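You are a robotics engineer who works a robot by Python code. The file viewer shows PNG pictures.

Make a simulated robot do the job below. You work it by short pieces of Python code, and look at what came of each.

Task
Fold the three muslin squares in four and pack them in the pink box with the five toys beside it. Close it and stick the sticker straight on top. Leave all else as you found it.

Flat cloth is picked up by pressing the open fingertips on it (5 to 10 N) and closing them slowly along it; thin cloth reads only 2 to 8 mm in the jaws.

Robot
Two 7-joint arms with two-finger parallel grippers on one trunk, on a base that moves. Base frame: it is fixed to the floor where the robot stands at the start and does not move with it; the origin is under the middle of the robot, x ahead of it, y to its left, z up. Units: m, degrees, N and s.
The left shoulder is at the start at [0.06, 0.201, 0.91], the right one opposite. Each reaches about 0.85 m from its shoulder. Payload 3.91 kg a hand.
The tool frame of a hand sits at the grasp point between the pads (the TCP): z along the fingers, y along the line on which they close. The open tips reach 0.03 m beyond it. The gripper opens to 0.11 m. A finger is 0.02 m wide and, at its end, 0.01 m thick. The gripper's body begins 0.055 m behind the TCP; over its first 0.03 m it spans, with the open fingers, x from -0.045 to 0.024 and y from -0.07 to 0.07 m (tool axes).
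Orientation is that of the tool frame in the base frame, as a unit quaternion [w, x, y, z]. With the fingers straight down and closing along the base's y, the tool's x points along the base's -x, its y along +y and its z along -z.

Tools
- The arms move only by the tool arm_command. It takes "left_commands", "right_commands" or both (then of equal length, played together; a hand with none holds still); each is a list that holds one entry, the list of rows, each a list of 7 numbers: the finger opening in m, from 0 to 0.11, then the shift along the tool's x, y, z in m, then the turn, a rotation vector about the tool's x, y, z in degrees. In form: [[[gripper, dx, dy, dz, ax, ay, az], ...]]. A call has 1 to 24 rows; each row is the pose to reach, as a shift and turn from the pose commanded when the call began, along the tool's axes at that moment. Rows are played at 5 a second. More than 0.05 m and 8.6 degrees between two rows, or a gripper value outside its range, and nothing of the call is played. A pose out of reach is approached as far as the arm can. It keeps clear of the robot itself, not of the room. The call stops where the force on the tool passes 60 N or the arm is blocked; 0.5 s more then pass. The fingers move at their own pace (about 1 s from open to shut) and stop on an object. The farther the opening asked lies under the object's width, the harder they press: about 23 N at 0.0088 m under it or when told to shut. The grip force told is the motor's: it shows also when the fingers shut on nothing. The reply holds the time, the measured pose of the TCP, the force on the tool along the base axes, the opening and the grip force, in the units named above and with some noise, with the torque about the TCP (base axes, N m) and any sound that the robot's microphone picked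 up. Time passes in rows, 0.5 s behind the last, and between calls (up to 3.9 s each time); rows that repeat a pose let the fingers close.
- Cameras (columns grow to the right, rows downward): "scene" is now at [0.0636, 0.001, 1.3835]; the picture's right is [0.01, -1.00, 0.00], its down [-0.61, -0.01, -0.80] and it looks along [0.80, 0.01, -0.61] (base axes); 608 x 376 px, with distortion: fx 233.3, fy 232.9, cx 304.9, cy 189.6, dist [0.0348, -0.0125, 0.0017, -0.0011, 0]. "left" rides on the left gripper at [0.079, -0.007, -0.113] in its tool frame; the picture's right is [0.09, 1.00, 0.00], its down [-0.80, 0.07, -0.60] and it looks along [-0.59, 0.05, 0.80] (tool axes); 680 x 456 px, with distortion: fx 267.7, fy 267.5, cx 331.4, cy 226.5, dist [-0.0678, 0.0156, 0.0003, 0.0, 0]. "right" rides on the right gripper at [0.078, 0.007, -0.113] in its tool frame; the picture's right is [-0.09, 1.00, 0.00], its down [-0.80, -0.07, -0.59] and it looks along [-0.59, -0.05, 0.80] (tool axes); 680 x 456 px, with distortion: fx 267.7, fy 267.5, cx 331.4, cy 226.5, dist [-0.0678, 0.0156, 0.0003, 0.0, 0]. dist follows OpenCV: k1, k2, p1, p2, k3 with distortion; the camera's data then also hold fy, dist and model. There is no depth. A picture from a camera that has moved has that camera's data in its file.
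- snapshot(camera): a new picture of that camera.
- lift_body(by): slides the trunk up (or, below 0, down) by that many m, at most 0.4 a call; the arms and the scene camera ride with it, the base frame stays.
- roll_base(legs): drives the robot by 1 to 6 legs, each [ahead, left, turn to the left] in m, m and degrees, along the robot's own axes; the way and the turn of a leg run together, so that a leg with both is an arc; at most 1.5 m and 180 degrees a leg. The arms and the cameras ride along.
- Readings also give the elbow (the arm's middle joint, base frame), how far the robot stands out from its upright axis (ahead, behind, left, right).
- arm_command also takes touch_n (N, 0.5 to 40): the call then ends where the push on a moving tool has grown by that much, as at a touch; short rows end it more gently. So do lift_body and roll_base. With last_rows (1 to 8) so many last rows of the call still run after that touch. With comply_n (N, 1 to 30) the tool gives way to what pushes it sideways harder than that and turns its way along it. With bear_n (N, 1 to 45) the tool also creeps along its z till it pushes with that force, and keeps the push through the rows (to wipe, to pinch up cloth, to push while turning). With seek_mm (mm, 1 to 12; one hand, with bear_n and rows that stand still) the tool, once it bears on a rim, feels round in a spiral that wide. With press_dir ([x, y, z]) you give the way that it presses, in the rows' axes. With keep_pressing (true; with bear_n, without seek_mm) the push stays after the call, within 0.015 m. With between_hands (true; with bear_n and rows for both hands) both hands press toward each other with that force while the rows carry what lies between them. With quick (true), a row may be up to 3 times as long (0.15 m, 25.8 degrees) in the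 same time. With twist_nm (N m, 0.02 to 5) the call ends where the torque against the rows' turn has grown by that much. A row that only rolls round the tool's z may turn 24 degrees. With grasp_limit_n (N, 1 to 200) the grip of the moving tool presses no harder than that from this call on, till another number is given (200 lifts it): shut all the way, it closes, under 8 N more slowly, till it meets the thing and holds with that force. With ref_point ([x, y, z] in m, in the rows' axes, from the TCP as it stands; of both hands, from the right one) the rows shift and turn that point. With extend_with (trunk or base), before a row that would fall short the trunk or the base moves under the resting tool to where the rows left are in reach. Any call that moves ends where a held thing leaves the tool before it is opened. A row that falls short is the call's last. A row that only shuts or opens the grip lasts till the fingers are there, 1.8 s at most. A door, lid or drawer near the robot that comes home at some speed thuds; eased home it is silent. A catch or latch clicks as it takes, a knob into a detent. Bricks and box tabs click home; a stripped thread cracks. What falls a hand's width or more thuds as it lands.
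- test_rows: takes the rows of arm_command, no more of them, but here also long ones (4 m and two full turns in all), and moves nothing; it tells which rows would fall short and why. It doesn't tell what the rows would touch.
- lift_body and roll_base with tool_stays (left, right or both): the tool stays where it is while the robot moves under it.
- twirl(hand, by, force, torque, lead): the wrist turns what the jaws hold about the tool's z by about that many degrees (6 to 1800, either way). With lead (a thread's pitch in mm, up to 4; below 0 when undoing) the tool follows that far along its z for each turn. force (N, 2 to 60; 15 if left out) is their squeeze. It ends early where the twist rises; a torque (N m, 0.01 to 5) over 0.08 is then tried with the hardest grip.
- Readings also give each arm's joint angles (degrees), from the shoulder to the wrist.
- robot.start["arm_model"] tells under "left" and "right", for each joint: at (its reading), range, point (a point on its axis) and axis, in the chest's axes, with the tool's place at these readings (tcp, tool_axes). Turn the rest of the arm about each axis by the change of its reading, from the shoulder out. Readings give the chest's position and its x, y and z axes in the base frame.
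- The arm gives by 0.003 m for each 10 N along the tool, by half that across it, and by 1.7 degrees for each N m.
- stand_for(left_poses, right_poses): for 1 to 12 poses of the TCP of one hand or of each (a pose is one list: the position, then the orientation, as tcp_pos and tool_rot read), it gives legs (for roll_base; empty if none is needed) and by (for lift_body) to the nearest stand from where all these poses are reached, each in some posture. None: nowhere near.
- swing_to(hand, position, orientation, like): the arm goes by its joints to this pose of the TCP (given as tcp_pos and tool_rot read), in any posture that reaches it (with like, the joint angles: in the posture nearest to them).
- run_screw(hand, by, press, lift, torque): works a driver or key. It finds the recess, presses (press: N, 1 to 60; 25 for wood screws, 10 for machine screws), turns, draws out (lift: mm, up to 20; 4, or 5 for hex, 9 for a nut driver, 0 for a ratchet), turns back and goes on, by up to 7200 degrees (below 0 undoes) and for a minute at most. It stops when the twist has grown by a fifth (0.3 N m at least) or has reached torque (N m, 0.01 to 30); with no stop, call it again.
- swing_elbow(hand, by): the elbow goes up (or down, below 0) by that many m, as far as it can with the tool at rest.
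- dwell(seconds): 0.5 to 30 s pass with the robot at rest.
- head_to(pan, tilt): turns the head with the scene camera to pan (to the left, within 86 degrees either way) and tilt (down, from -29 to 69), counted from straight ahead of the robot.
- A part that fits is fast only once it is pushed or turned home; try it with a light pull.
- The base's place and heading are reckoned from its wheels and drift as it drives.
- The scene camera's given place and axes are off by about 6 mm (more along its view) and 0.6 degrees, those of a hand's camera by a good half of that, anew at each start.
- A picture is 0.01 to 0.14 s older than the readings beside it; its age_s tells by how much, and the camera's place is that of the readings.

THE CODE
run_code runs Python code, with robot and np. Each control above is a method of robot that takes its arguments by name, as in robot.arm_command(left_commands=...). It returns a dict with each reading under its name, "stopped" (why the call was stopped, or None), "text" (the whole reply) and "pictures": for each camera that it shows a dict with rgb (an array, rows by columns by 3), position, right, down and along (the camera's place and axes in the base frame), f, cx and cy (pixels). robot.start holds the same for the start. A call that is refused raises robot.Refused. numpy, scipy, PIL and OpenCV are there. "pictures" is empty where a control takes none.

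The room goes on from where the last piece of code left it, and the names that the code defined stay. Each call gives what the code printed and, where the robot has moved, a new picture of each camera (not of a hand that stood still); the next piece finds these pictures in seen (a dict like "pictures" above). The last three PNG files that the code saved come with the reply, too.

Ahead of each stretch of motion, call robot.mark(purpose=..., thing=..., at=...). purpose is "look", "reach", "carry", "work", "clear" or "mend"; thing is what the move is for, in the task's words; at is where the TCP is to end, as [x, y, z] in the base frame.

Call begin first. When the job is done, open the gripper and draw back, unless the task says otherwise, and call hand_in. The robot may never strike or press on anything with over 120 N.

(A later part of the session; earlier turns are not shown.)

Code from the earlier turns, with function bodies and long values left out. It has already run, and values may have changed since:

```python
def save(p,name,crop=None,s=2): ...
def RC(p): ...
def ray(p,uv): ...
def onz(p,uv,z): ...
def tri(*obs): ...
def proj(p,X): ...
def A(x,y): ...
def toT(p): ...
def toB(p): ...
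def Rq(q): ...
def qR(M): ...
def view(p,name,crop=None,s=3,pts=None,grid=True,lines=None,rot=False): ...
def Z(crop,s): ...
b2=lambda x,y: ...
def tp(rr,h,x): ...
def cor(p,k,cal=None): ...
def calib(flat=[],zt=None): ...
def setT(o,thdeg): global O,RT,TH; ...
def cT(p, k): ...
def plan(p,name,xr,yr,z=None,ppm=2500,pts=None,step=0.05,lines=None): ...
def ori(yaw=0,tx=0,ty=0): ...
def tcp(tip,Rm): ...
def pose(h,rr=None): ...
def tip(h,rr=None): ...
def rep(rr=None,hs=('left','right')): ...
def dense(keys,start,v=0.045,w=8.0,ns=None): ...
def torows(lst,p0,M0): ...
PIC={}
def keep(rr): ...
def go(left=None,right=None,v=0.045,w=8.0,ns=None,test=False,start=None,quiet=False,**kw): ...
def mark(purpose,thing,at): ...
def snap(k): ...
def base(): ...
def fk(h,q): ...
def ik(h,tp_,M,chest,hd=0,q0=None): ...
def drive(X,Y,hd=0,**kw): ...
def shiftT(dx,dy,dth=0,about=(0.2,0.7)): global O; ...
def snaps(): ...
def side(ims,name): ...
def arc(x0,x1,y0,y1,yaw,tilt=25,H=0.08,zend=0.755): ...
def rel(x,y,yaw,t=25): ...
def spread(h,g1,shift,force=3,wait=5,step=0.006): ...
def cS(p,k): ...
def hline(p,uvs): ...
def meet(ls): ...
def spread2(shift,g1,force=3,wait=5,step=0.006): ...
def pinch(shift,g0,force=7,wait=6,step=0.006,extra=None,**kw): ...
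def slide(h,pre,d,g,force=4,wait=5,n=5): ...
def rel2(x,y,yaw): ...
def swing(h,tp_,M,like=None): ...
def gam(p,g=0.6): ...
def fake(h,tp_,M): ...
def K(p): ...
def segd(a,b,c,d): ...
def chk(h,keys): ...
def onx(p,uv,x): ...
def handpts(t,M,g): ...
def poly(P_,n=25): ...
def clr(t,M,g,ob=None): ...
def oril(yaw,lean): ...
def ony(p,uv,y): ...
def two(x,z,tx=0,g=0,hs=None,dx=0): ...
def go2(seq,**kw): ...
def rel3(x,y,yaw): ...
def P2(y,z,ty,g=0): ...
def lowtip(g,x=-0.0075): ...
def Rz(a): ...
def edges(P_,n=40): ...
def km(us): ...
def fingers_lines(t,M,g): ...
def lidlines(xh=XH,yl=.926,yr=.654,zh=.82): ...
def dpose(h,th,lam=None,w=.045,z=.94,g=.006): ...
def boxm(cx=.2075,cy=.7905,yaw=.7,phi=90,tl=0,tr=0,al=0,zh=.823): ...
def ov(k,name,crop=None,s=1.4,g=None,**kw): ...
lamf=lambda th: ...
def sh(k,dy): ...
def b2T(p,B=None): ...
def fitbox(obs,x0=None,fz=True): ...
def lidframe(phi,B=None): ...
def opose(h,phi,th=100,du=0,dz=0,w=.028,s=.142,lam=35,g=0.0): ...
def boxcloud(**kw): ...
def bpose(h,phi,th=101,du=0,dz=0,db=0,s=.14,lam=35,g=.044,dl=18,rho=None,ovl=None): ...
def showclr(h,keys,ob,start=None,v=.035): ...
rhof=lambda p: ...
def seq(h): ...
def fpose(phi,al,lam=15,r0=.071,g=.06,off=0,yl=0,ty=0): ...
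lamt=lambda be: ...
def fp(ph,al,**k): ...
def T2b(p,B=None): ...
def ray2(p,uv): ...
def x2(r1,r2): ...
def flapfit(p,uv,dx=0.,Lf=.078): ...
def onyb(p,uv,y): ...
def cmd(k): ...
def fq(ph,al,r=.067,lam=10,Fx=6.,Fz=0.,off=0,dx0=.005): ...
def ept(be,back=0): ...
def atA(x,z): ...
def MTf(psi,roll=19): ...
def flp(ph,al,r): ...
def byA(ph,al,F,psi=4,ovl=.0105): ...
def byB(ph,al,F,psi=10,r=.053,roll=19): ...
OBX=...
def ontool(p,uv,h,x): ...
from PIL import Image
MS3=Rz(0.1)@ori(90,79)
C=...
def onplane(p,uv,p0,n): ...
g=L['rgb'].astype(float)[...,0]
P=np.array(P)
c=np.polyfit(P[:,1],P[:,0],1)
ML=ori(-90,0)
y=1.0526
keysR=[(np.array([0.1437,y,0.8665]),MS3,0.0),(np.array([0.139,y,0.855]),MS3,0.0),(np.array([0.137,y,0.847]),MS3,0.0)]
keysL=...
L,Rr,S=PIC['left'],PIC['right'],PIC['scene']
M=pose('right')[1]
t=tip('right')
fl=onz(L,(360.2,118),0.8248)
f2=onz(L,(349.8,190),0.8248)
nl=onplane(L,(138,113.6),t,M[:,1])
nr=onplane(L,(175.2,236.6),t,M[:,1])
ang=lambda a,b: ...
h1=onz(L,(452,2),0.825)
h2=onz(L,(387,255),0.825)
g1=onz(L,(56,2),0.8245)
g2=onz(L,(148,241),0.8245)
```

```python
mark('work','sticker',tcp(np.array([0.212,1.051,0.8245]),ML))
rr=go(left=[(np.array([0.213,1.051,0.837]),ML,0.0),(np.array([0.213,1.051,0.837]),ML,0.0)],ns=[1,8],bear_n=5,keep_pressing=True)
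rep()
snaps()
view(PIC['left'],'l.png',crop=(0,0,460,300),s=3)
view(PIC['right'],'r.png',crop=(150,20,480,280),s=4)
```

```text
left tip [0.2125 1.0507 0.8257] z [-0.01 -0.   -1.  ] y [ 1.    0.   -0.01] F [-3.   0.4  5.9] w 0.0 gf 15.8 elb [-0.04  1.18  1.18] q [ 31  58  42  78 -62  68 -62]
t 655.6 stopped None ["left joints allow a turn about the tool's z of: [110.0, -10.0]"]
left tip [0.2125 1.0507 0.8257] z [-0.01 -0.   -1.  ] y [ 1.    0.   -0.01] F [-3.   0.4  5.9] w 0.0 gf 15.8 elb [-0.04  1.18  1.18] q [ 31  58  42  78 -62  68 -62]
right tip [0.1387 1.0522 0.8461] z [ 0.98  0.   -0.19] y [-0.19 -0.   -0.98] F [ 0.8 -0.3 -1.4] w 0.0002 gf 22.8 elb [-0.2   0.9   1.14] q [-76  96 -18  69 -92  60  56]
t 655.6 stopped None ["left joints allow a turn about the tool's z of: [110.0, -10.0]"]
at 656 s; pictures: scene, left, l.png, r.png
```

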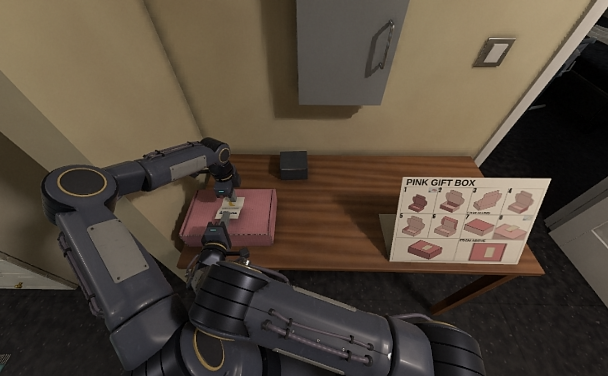

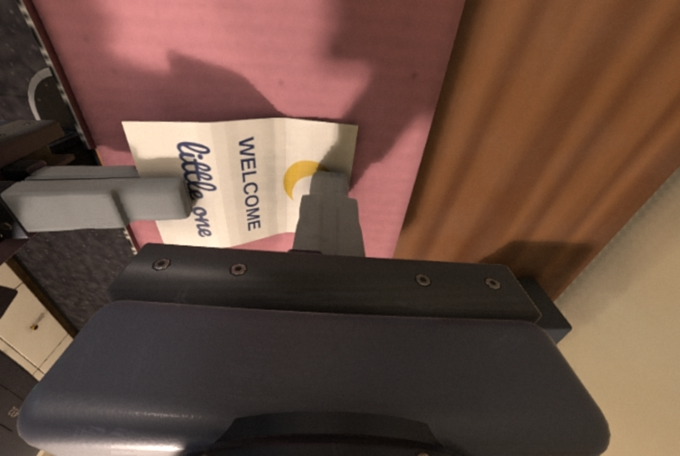

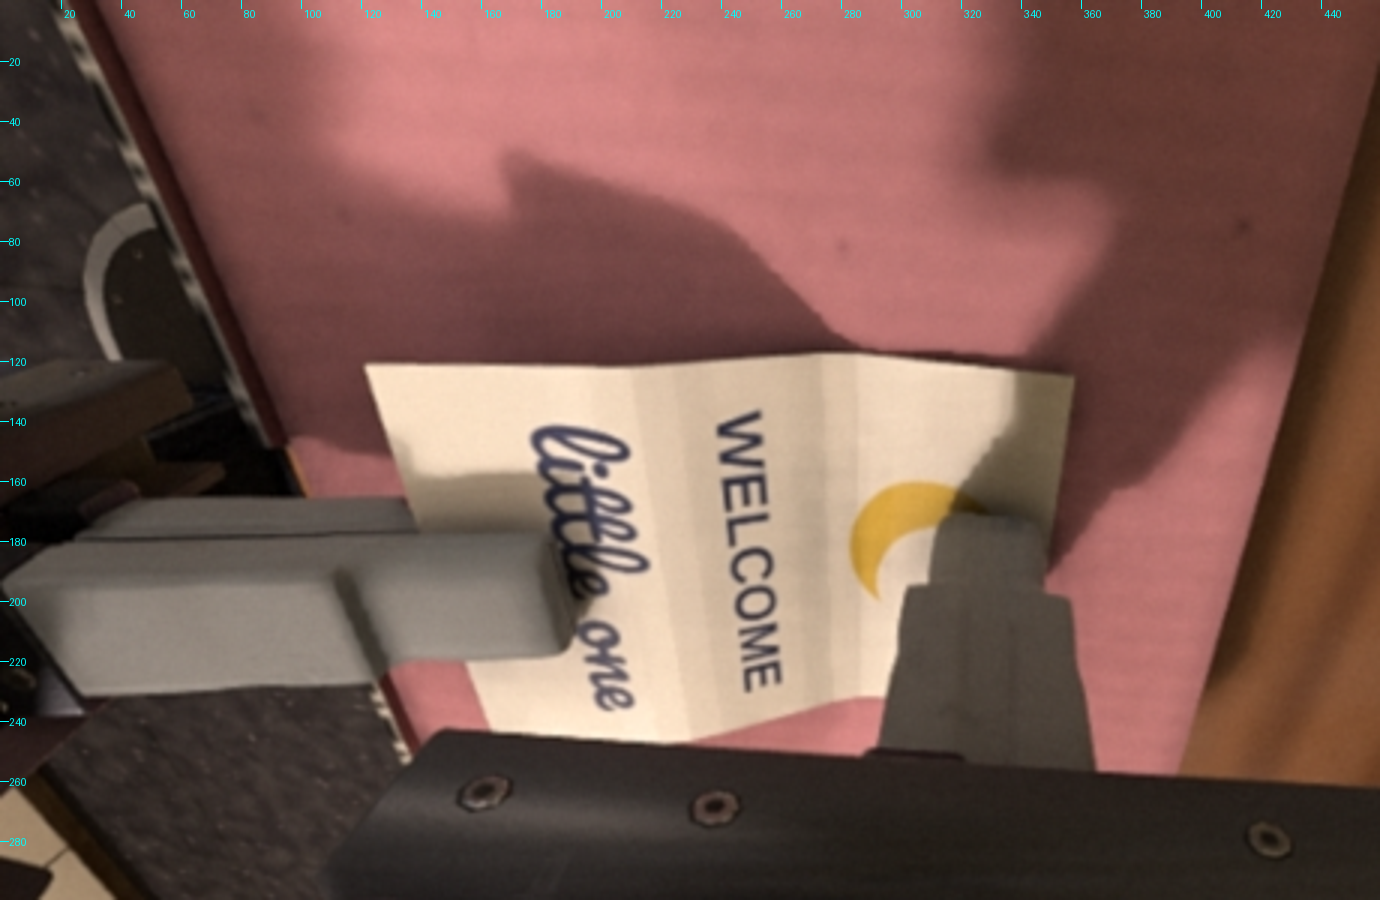

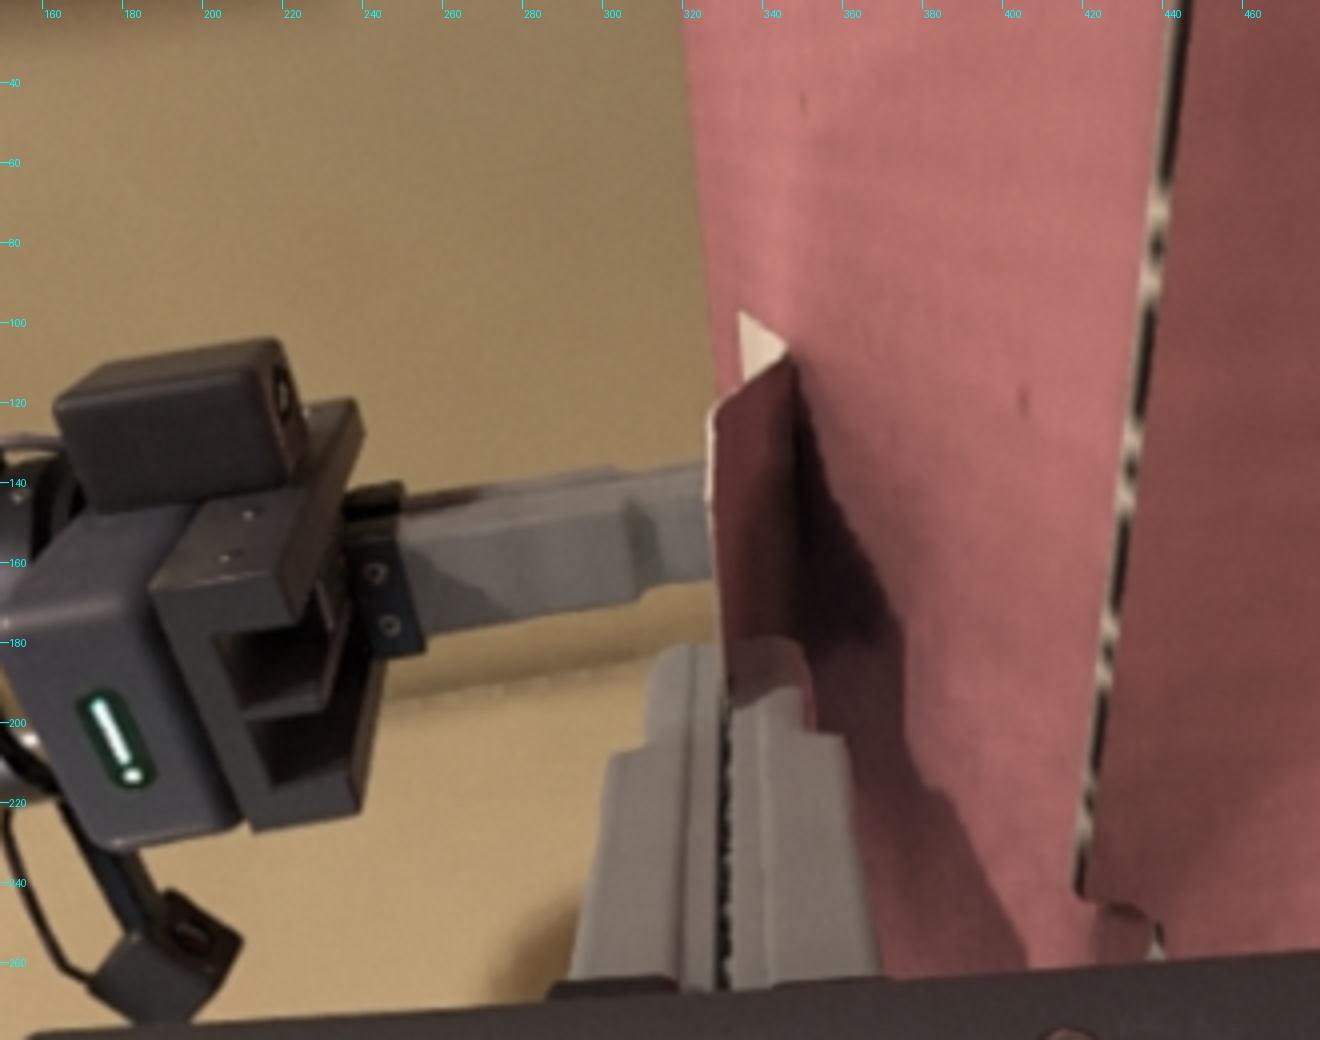

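```python
keysR=[(np.array([0.1385,y,0.8475]),MS3,0.012),(np.array([0.138,y,0.8485]),MS3,0.012),(np.array([0.115,y,0.8485]),MS3,0.012),(np.array([0.09,y,0.8485]),MS3,0.012)]
showclr('right',keysR,OBX,v=0.01)
_=go(right=keysR,ns=[1,2,3,2],test=True)
mark('clear','sticker',tcp(keysR[-1][0],MS3))
rr=go(right=keysR,ns=[1,2,3,2])
rep()
snaps()
view(PIC['left'],'l.png',crop=(0,0,460,300),s=3)
view(PIC['right'],'r.png',crop=(150,20,480,280),s=4)
```

```text
right 8 rows
   box [4, 5, 5, 4, 4, 5, 4, 6]
   card [453, 453, 454, 455, 456, 458, 459, 461]
   Ymax [1100, 1100, 1100, 1100, 1100, 1100, 1100, 1100]
8 rows: right hand would fall short: row 8 (row 8: the arm would meet the robot's body; short by 0.004 m and 0.0 degrees; the last pose is in reach with the trunk moved by -0.05 m; with extend_with the robot looks for a place from which the rows are in reach)
right tip [0.0933 1.0527 0.8493] z [ 0.98  0.   -0.19] y [-0.19 -0.   -0.98] F [-1.2  0.  -0.3] w 0.0122 gf 0.1 elb [-0.19  0.89  1.16] q [ -72   93   -5   74 -100   72   57]
t 657.9 stopped None ["right hand out of reach, approached as far as the arm can: row 8 (row 8: the arm would meet the robot's body; short by 0.004 m and 0.0 degrees)", "right joints allow a turn about the tool's z of: [120.0, -20.0]"]
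left tip [0.2129 1.0506 0.8256] z [ 0.  0. -1.] y [1. 0. 0.] F [-0.4  0.5  5.1] w 0.0 gf 16.2 elb [-0.04  1.18  1.18] q [ 31  58  42  78 -62  68 -62]
right tip [0.0933 1.0527 0.8493] z [ 0.98  0.   -0.19] y [-0.19 -0.   -0.98] F [-1.2  0.  -0.3] w 0.0122 gf 0.1 elb [-0.19  0.89  1.16] q [ -72   93   -5   74 -100   72   57]
t 657.9 stopped None ["right hand out of reach, approached as far as the arm can: row 8 (row 8: the arm would meet the robot's body; short by 0.004 m and 0.0 degrees)", "right joints allow a turn about the tool's z of: [120.0, -20.0]"]
at 658 s; pictures: scene, right, l.png, r.png
```

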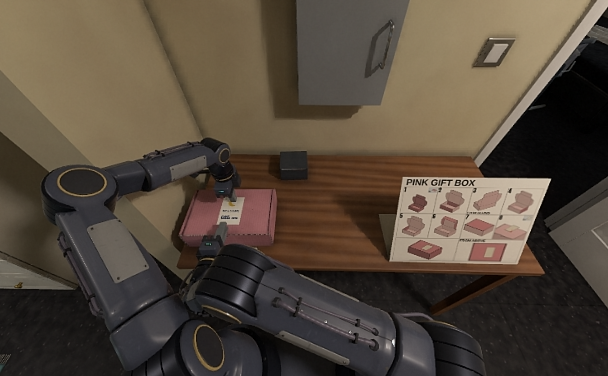

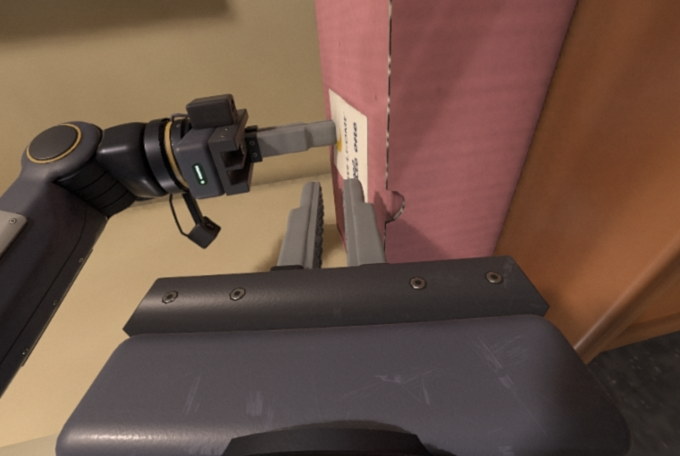

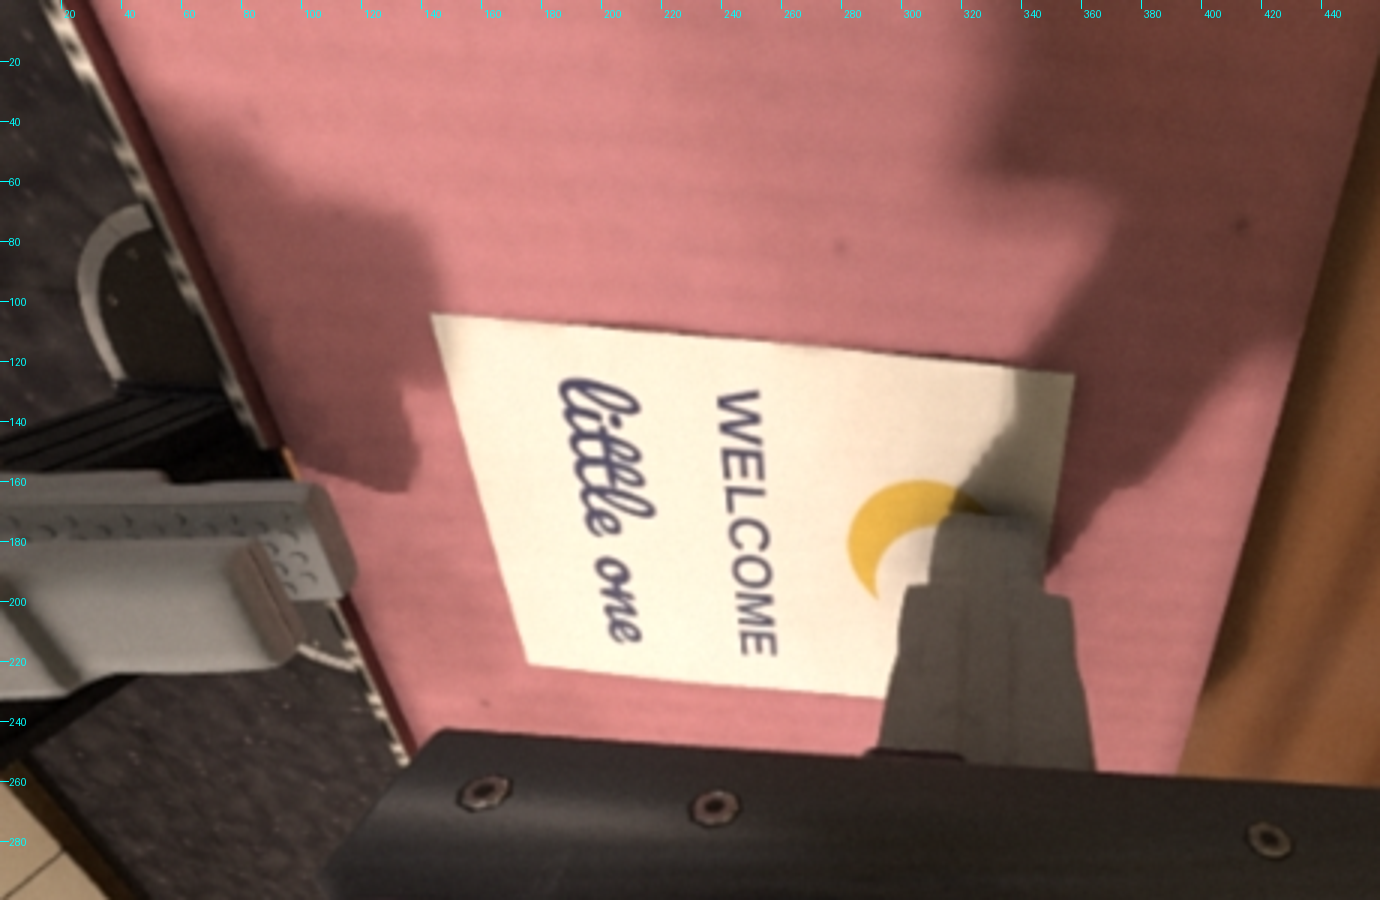

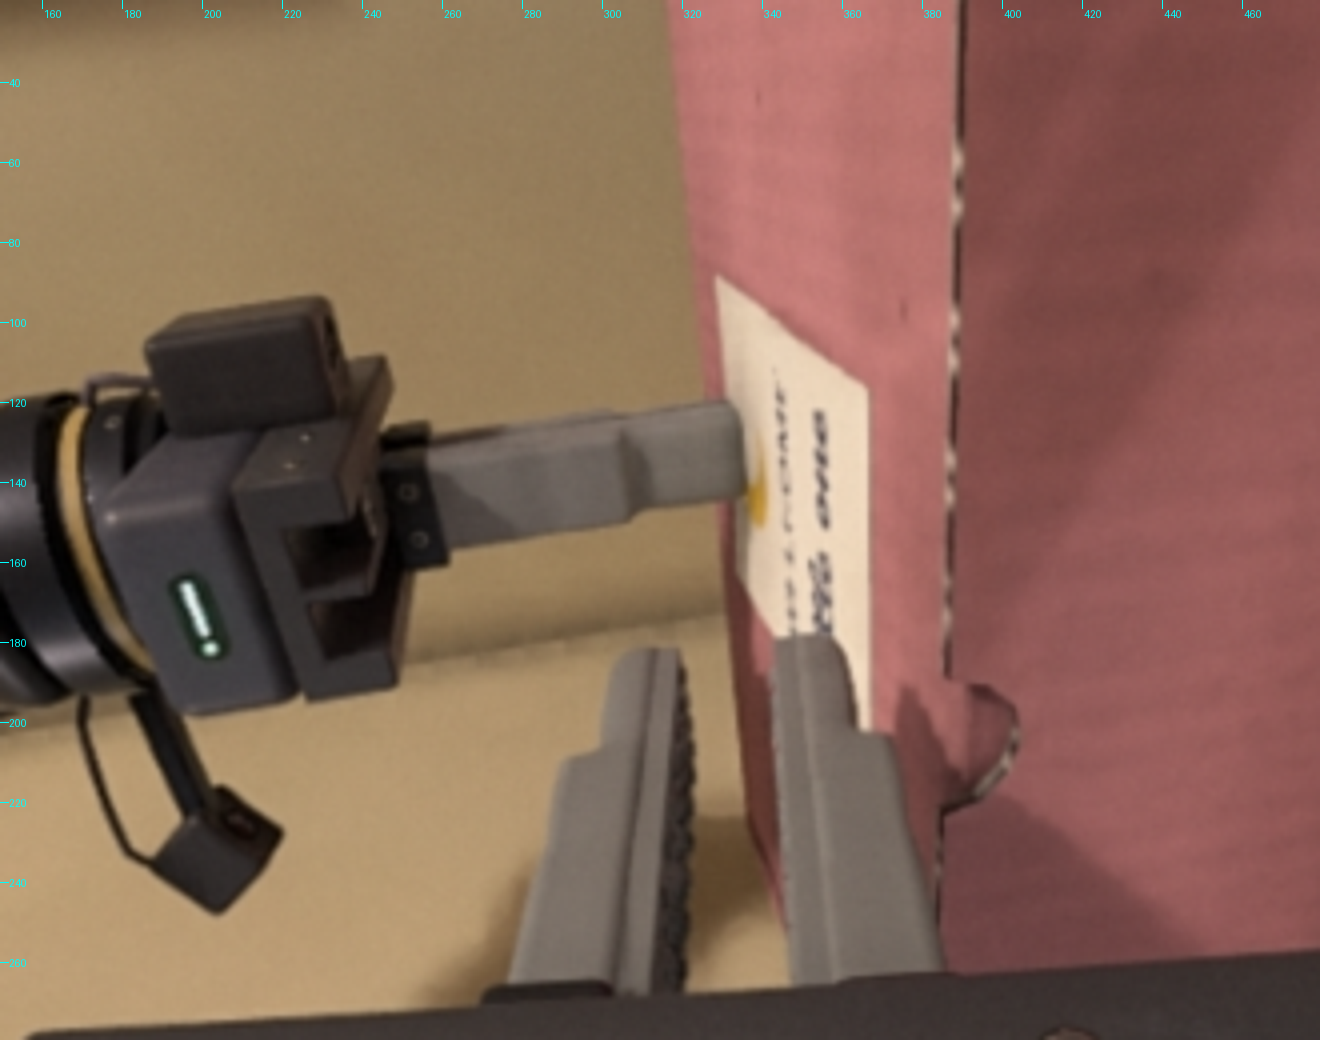

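```python
from scipy.spatial import cKDTree
MB=Rz(45)@ori(90,38); print(MB.round(2))
keysR=[(np.array([0.108,1.0,0.872]),Rz(12)@ori(90,70),0.006),(np.array([0.145,0.935,0.87]),Rz(35)@ori(90,48),0.0),(np.array([0.168,0.919,0.838]),MB,0.0)]
showclr('right',keysR,OBX)
D=go(right=keysR,test=True)['right']
Lp=cKDTree(handpts(tip('left'),ML,0.0))
print([int(1000*Lp.query(handpts(a[0]+.03*a[1][:,2],a[1],a[2]))[0].min()) for a in D])
Rp=cKDTree(handpts(np.array([0.168,0.919,0.83]),MB,0.0))
for p in [(0.124,1.025),(0.17,1.025),(0.213,1.025),(0.124,1.051)]:
    print(p,Rp.query(handpts(np.array([*p,0.825]),ML,0.0))[0].min().round(3))
chk('right',keysR)
chk('left',[(np.array([*p,0.825]),ML,0.0) for p in [(0.124,1.051),(0.124,1.077),(0.213,1.077),(0.124,1.025)]])
L=PIC['left']
for uv in [(143.2,104),(175.5,220.6),(357.8,124.6)]: print(onz(L,uv,0.8245).round(4))
```

```text
[[ 0.71 -0.56  0.44]
 [-0.71 -0.56  0.44]
 [-0.   -0.62 -0.79]]
right 8 rows
   box [24, 34, 35, 36, 37, 37, 27, 7]
   card [419, 383, 351, 321, 295, 274, 263, 260]
   Ymax [1063, 1032, 1010, 991, 975, 962, 956, 953]
8 rows: right hand would fall short: row 1, 2, 3, 4 (row 1: the arm would meet the robot's body; short by 0.035 m and 7.0 degrees; another posture of the arm reaches the last pose; with extend_with the robot looks for a place from which the rows are in reach)
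[48, 39, 38, 45, 55, 51, 49, 49]
(0.124, 1.025) 0.024
(0.17, 1.025) 0.024
(0.213, 1.025) 0.024
(0.124, 1.051) 0.05
[0.108 1.    0.872] [ -61.   76.   -1.   98. -122.   63.   64.] err 0.0 elb [-0.13  0.82  1.23] card-forearm 0.483
[0.145 0.935 0.87 ] [ -38.   58.    0.  107. -146.   25.   50.] err 0.0 elb [-0.07  0.68  1.29] card-forearm 0.355
[0.168 0.919 0.838] [ -33.   60.   -3.   98. -134.    5.   25.] err 0.0 elb [-0.04  0.67  1.28] card-forearm 0.315
[0.124 1.051 0.825] [ 10.  40.   2. 100. -32.  42. -74.] err 0.0 elb [-0.08  1.11  1.29] card-forearm 0.555
[0.124 1.077 0.825] [ 12.  39.   0.  99. -30.  42. -79.] err 0.0 elb [-0.08  1.12  1.29] card-forearm 0.58
[0.213 1.077 0.825] [ 10.  50.   0.  77. -25.  52. -84.] err 0.0 elb [-0.03  1.1   1.25] card-forearm 0.581
[0.124 1.025 0.825] [  6.  40.  -0. 101. -31.  41. -71.] err 0.0 elb [-0.07  1.09  1.3 ] card-forearm 0.529
[0.1135 1.0906 0.8245]
[0.1122 1.017  0.8245]
[0.2243 1.0883 0.8245]
at 658 s; pictures: scene
```

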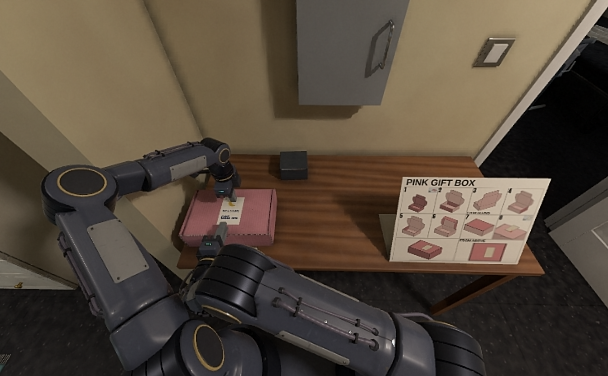

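```python
def tst(keys):
    D=go(right=keys,test=True,v=0.035)['right']
    print('  hands',[int(1000*Lp.query(handpts(a[0]+.03*a[1][:,2],a[1],a[2]))[0].min()) for a in D])
    showclr('right',keys,{'box':OBX['box']})
MB=Rz(40)@ori(90,48)
A=[(np.array([0.115,1.02,0.875]),Rz(0)@ori(90,72),0.006),(np.array([0.15,0.955,0.875]),Rz(10)@ori(90,60),0.0),(np.array([0.166,0.925,0.86]),Rz(30)@ori(90,50),0.0),(np.array([0.168,0.919,0.839]),MB,0.0)]
tst(A)
B=[(np.array([0.125,1.03,0.87]),Rz(0)@ori(90,79),0.006),(np.array([0.16,0.96,0.875]),Rz(5)@ori(90,70),0.0),(np.array([0.168,0.925,0.86]),Rz(25)@ori(90,55),0.0),(np.array([0.168,0.919,0.839]),MB,0.0)]
tst(B)
Rp=cKDTree(handpts(np.array([0.168,0.919,0.832]),MB,0.0))
for p in [(0.124,1.025),(0.17,1.025),(0.213,1.025),(0.124,1.051)]:
    print(p,Rp.query(handpts(np.array([*p,0.825]),ML,0.0))[0].min().round(3))
chk('right',A)
```

```text
10 rows: every row is in reach
  hands [45, 32, 26, 27, 35, 36, 43, 50, 56, 60]
right 10 rows
   box [25, 37, 38, 40, 40, 39, 34, 27, 18, 6]
   Ymax [1085, 1068, 1042, 1014, 993, 977, 963, 954, 947, 943]
12 rows: every row is in reach
  hands [44, 30, 22, 19, 37, 36, 40, 46, 51, 55, 58, 60]
right 12 rows
   box [20, 29, 29, 19, 18, 21, 24, 26, 27, 21, 14, 6]
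   Ymax [1091, 1078, 1054, 1024, 1001, 984, 971, 960, 953, 949, 945, 943]
(0.124, 1.025) 0.034
(0.17, 1.025) 0.034
(0.213, 1.025) 0.036
(0.124, 1.051) 0.06
[0.115 1.02  0.875] [ -65.   82.   -0.   83. -104.   68.   54.] err 0.0 elb [-0.15  0.85  1.21] card-forearm 0.507
[0.15  0.955 0.875] [ -52.   68.   -0.  100. -120.   51.   55.] err 0.0 elb [-0.09  0.77  1.26] card-forearm 0.433
[0.166 0.925 0.86 ] [ -36.   60.    0.  105. -146.   30.   52.] err 0.0 elb [-0.05  0.69  1.28] card-forearm 0.346
[0.168 0.919 0.839] [ -28.   61.    3.  104. -162.   24.   53.] err 0.0 elb [-0.03  0.65  1.26] card-forearm 0.305
at 658 s; pictures: scene
```

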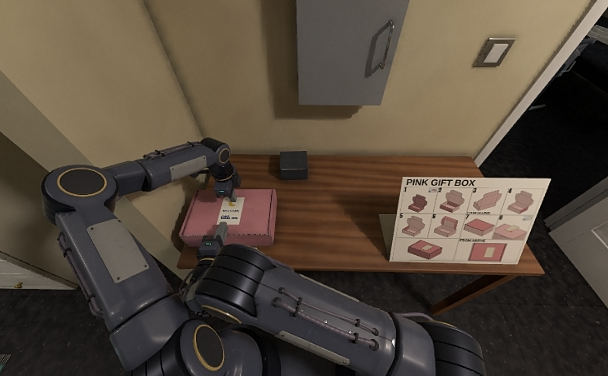

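```python
MB=Rz(34)@ori(90,47)
A=[(np.array([0.113,1.02,0.875]),Rz(0)@ori(90,72),0.006),(np.array([0.148,0.955,0.875]),Rz(10)@ori(90,60),0.0),(np.array([0.166,0.923,0.86]),Rz(27)@ori(90,50),0.0),(np.array([0.170,0.917,0.839]),MB,0.0)]
Rp=cKDTree(handpts(np.array([0.170,0.917,0.832]),MB,0.0))
print([Rp.query(handpts(np.array([*p,0.825]),ML,0.0))[0].min().round(3) for p in [(0.124,1.025),(0.17,1.025),(0.213,1.025)]])
mark('reach','pink box',tcp(np.array([0.170,0.917,0.832]),MB))
rr=go(right=A,v=0.035)
if not rr['stopped'] and np.linalg.norm(tip('right')-A[-1][0])<0.004:
    rr=go(right=[A[-1]],ns=[7],start={'right':cmd(A[-1])},bear_n=7,press_dir=list(MB.T@np.array([0,0,-1.])),keep_pressing=True)
rep()
```

```text
[np.float64(0.031), np.float64(0.031), np.float64(0.031)]
right tip [0.1697 0.9171 0.8378] z [ 0.61  0.41 -0.68] y [-0.57 -0.38 -0.73] F [-0.9  0.1 -0.3] w 0.0005 gf 0.1 elb [-0.05  0.69  1.27] q [ -36   62   -3  104 -155   24   58]
t 660.3 stopped None ["right joints allow a turn about the tool's z of: [210.0, -240.0]"]
right tip [0.1693 0.9175 0.8327] z [ 0.61  0.41 -0.68] y [-0.56 -0.38 -0.73] F [-4.  -1.1  7.3] w 0.0 gf 0.0 elb [-0.04  0.69  1.27] q [ -35   62   -3  104 -156   25   58]
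t 661.8 stopped None ["right joints allow a turn about the tool's z of: [210.0, -240.0]"]
left tip [0.2129 1.0506 0.8256] z [ 0.  0. -1.] y [1. 0. 0.] F [0.2 0.6 4.6] w 0.0 gf 16.2 elb [-0.04  1.18  1.18] q [ 31  58  42  78 -62  68 -62]
right tip [0.1693 0.9175 0.8327] z [ 0.61  0.41 -0.68] y [-0.56 -0.38 -0.73] F [-4.  -1.1  7.3] w 0.0 gf 0.0 elb [-0.04  0.69  1.27] q [ -35   62   -3  104 -156   25   58]
t 661.8 stopped None ["right joints allow a turn about the tool's z of: [210.0, -240.0]"]
at 662 s; pictures: scene, right
```

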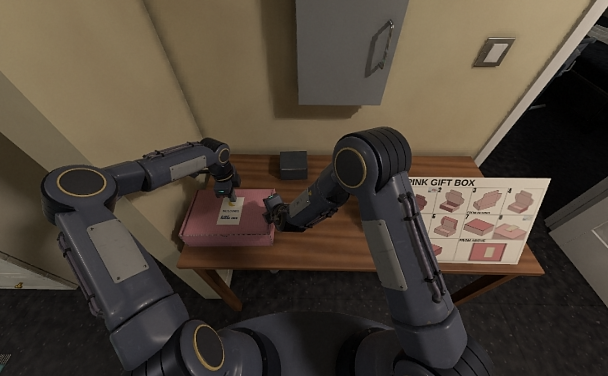

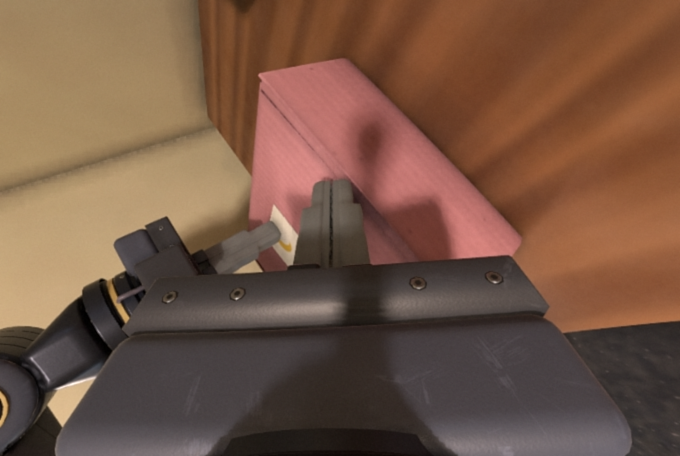

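```python
z0=tip('left')[2]
mark('work','sticker',tcp(np.array([0.123,1.052,0.824]),ML))
rr=go(left=[(np.array([0.168,1.0515,z0-0.0006]),ML,0.0),(np.array([0.123,1.052,z0-0.0012]),ML,0.0)],ns=[5,5],bear_n=4.5)
rep(hs=('right',))
snaps()
plan(PIC['left'],'pl.png',(0.04,0.30),(0.93,1.2),z=0.8243,ppm=3500)
view(PIC['scene'],'s.png',crop=(170,165,290,255),s=8)
```

```text
left tip [0.1231 1.0519 0.8237] z [ 0. -0. -1.] y [ 1. -0.  0.] F [ 2.2 -0.6  2.3] w 0.0 gf 15.8 elb [-0.09  1.21  1.23] q [ 38  47  42 101 -63  58 -54]
t 664.3 stopped None ["left joints allow a turn about the tool's z of: [120.0, -310.0]"]
right tip [0.1691 0.918  0.8327] z [ 0.61  0.41 -0.68] y [-0.56 -0.38 -0.73] F [-3.3  0.5  6.8] w 0.0 gf 0.1 elb [-0.04  0.69  1.27] q [ -35   62   -2  104 -156   25   58]
t 664.3 stopped None ["left joints allow a turn about the tool's z of: [120.0, -310.0]"]
at 664 s; pictures: scene, left, pl.png, s.png
```

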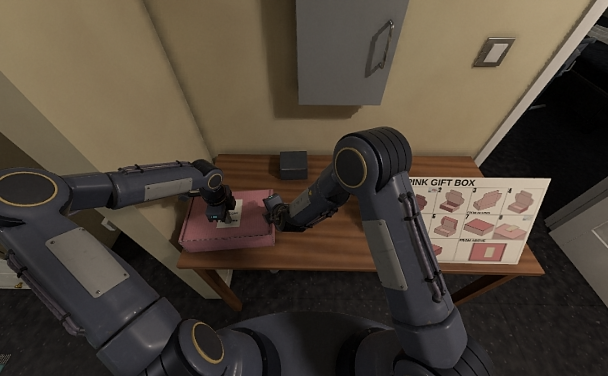

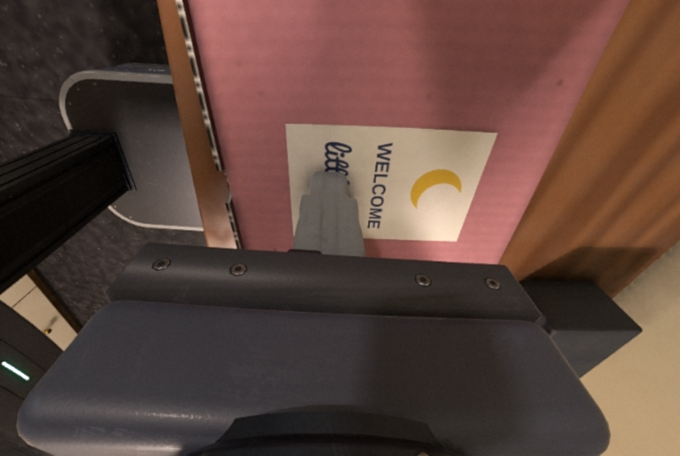

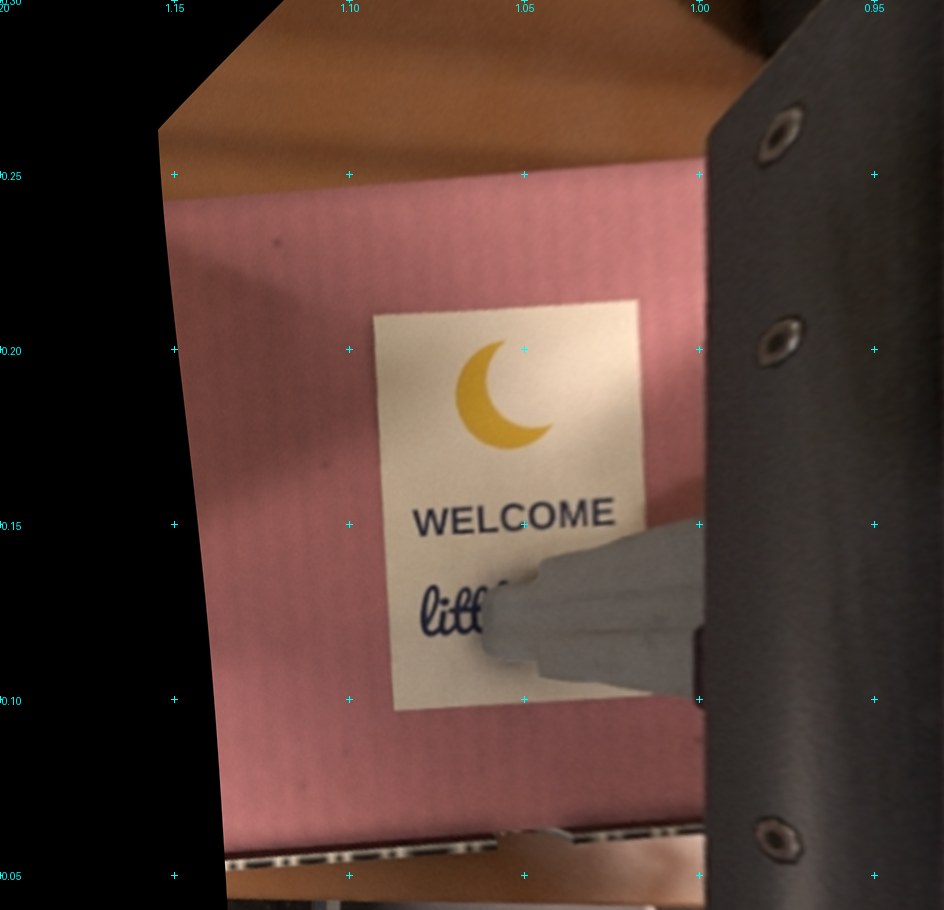

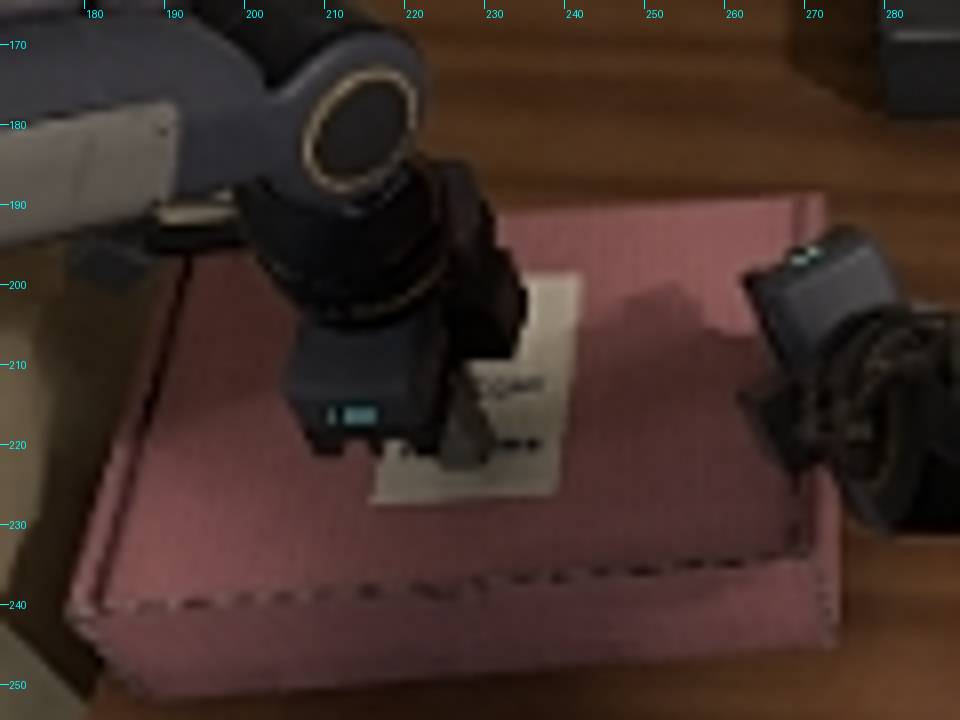

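```python
z0=tip('left')[2]-0.0005
P=[(0.112,1.076),(0.115,1.025),(0.146,1.026),(0.144,1.078),(0.176,1.078),(0.177,1.026),(0.208,1.026),(0.208,1.078)]
keys=[(np.array([a,b,z0+0.02*(a-0.123)]),ML,0.0) for a,b in P]
ns=[2,4,2,4,2,4,2,4]
_=go(left=keys,ns=ns,test=True)
mark('work','sticker',tcp(keys[-1][0],ML))
rr=go(left=keys,ns=ns,bear_n=5)
rep(hs=('right',))
snaps()
plan(PIC['left'],'pl.png',(0.04,0.30),(0.93,1.2),z=0.8243,ppm=3500)
view(PIC['scene'],'s.png',crop=(170,165,290,255),s=8)
```

```text
24 rows: every row is in reach
left tip [0.2083 1.075  0.8249] z [ 0.   -0.01 -1.  ] y [ 1. -0.  0.] F [-1.3 -5.4  5.2] w 0.0 gf 15.7 elb [-0.05  1.19  1.19] q [ 32  55  38  79 -57  65 -67]
t 669.6 stopped None ["left joints allow a turn about the tool's z of: [110.0, -310.0]"]
right tip [0.1709 0.9195 0.8324] z [ 0.61  0.42 -0.67] y [-0.56 -0.38 -0.74] F [0.5 3.9 5.5] w 0.0 gf 0.0 elb [-0.04  0.69  1.26] q [ -35   63   -2  104 -156   26   58]
t 669.6 stopped None ["left joints allow a turn about the tool's z of: [110.0, -310.0]"]
at 670 s; pictures: scene, left, pl.png, s.png
```

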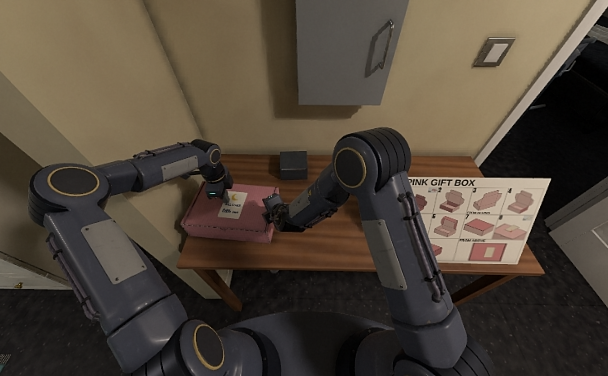

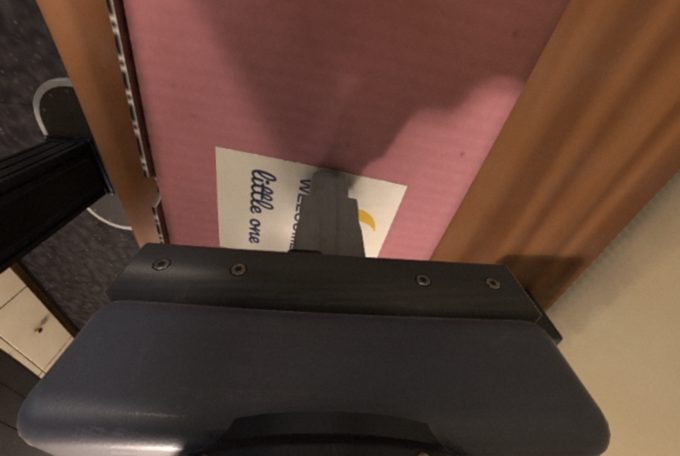

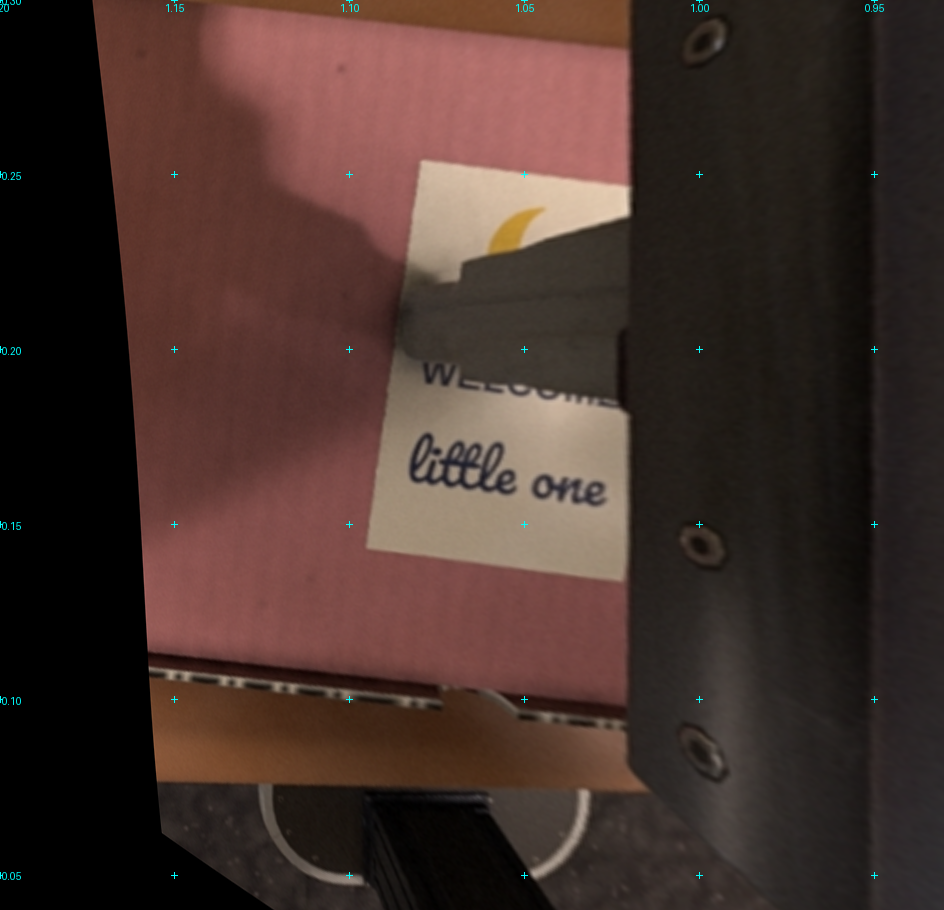

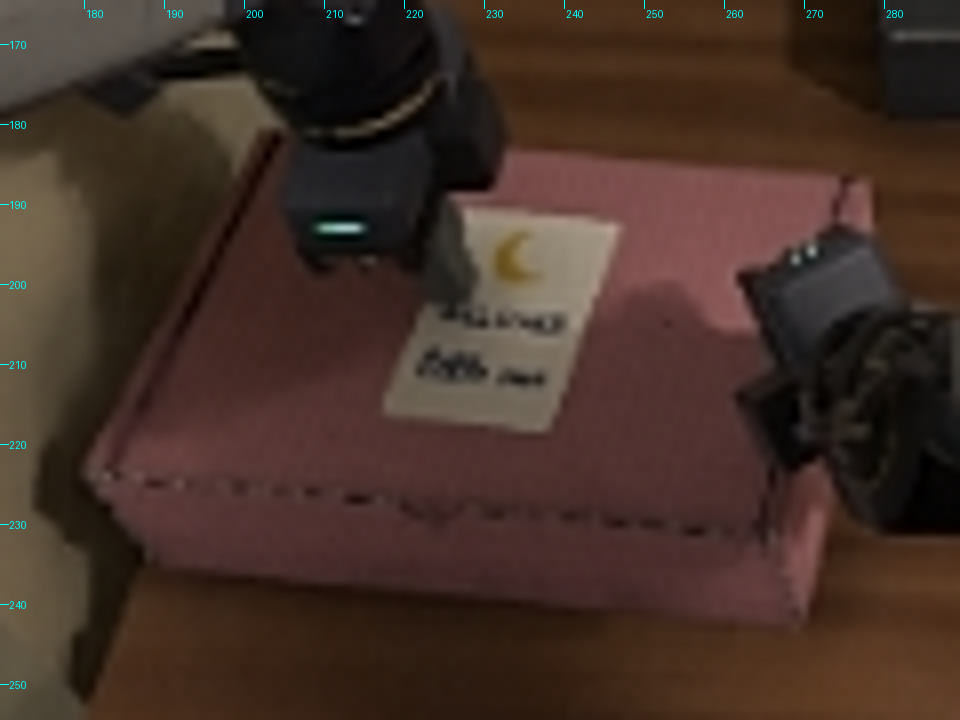

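```python
p0=robot.start['pictures']['scene']
Image.fromarray(p0['rgb']).resize((1824,1128),Image.LANCZOS).save('start.png')
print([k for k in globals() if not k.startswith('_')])
```

```text
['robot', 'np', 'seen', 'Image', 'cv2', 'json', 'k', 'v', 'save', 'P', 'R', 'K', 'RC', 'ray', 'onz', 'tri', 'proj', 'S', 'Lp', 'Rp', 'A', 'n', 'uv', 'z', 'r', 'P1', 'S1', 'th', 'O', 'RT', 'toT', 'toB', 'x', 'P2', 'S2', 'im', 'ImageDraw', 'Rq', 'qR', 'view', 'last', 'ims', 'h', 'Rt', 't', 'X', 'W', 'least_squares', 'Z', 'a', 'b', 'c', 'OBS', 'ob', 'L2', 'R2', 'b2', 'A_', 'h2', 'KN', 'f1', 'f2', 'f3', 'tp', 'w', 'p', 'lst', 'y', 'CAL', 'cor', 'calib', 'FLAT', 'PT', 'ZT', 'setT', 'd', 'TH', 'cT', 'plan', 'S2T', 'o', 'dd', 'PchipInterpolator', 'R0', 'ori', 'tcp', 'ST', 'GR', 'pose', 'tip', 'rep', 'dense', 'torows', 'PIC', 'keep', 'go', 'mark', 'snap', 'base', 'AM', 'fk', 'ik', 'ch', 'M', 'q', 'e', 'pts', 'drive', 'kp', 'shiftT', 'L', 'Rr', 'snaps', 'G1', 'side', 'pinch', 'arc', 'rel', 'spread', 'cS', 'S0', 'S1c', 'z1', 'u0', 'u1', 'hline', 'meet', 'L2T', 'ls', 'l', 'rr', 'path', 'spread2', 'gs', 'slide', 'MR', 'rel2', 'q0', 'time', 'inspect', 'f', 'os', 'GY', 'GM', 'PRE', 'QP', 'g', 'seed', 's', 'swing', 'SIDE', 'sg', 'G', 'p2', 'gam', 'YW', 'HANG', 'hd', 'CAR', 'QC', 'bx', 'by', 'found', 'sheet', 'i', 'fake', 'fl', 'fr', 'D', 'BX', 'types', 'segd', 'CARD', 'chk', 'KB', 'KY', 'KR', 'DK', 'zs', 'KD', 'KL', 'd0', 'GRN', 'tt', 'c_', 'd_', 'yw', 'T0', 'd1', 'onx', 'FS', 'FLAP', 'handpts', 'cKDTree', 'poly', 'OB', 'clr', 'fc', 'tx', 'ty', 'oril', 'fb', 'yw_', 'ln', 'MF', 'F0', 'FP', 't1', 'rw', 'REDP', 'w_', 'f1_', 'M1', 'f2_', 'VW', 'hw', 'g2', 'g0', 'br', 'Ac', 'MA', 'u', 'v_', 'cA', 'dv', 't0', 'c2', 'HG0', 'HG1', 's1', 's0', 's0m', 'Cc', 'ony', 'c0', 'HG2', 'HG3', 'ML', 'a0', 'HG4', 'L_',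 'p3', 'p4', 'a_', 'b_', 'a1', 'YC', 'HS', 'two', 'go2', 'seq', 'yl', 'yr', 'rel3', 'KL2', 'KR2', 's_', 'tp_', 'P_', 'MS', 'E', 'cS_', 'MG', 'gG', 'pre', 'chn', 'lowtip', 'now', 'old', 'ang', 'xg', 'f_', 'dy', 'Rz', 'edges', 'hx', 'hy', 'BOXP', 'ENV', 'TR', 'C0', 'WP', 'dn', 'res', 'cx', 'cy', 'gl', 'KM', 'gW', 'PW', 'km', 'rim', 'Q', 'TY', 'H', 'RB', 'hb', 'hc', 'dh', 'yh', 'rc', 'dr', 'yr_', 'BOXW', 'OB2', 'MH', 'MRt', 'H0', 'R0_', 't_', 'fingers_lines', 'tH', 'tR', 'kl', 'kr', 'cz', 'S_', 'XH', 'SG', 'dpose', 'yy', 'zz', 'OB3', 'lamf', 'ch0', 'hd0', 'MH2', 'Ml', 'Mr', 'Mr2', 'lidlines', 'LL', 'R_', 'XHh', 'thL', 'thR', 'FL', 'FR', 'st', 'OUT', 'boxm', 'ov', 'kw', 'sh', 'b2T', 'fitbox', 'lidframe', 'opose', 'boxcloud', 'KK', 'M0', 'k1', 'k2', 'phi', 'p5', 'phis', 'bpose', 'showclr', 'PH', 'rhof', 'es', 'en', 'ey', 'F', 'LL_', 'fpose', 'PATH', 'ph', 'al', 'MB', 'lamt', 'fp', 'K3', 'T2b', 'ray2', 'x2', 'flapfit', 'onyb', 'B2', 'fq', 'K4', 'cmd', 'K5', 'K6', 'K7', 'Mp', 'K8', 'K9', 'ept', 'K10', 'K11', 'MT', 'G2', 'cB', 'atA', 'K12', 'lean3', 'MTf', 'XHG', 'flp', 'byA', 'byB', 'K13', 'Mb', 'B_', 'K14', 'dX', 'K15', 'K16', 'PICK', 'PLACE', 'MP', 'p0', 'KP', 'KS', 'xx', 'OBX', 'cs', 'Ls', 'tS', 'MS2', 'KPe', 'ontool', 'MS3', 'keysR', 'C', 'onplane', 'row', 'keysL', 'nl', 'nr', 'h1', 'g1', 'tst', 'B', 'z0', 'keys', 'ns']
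at 670 s; pictures: start.png
```

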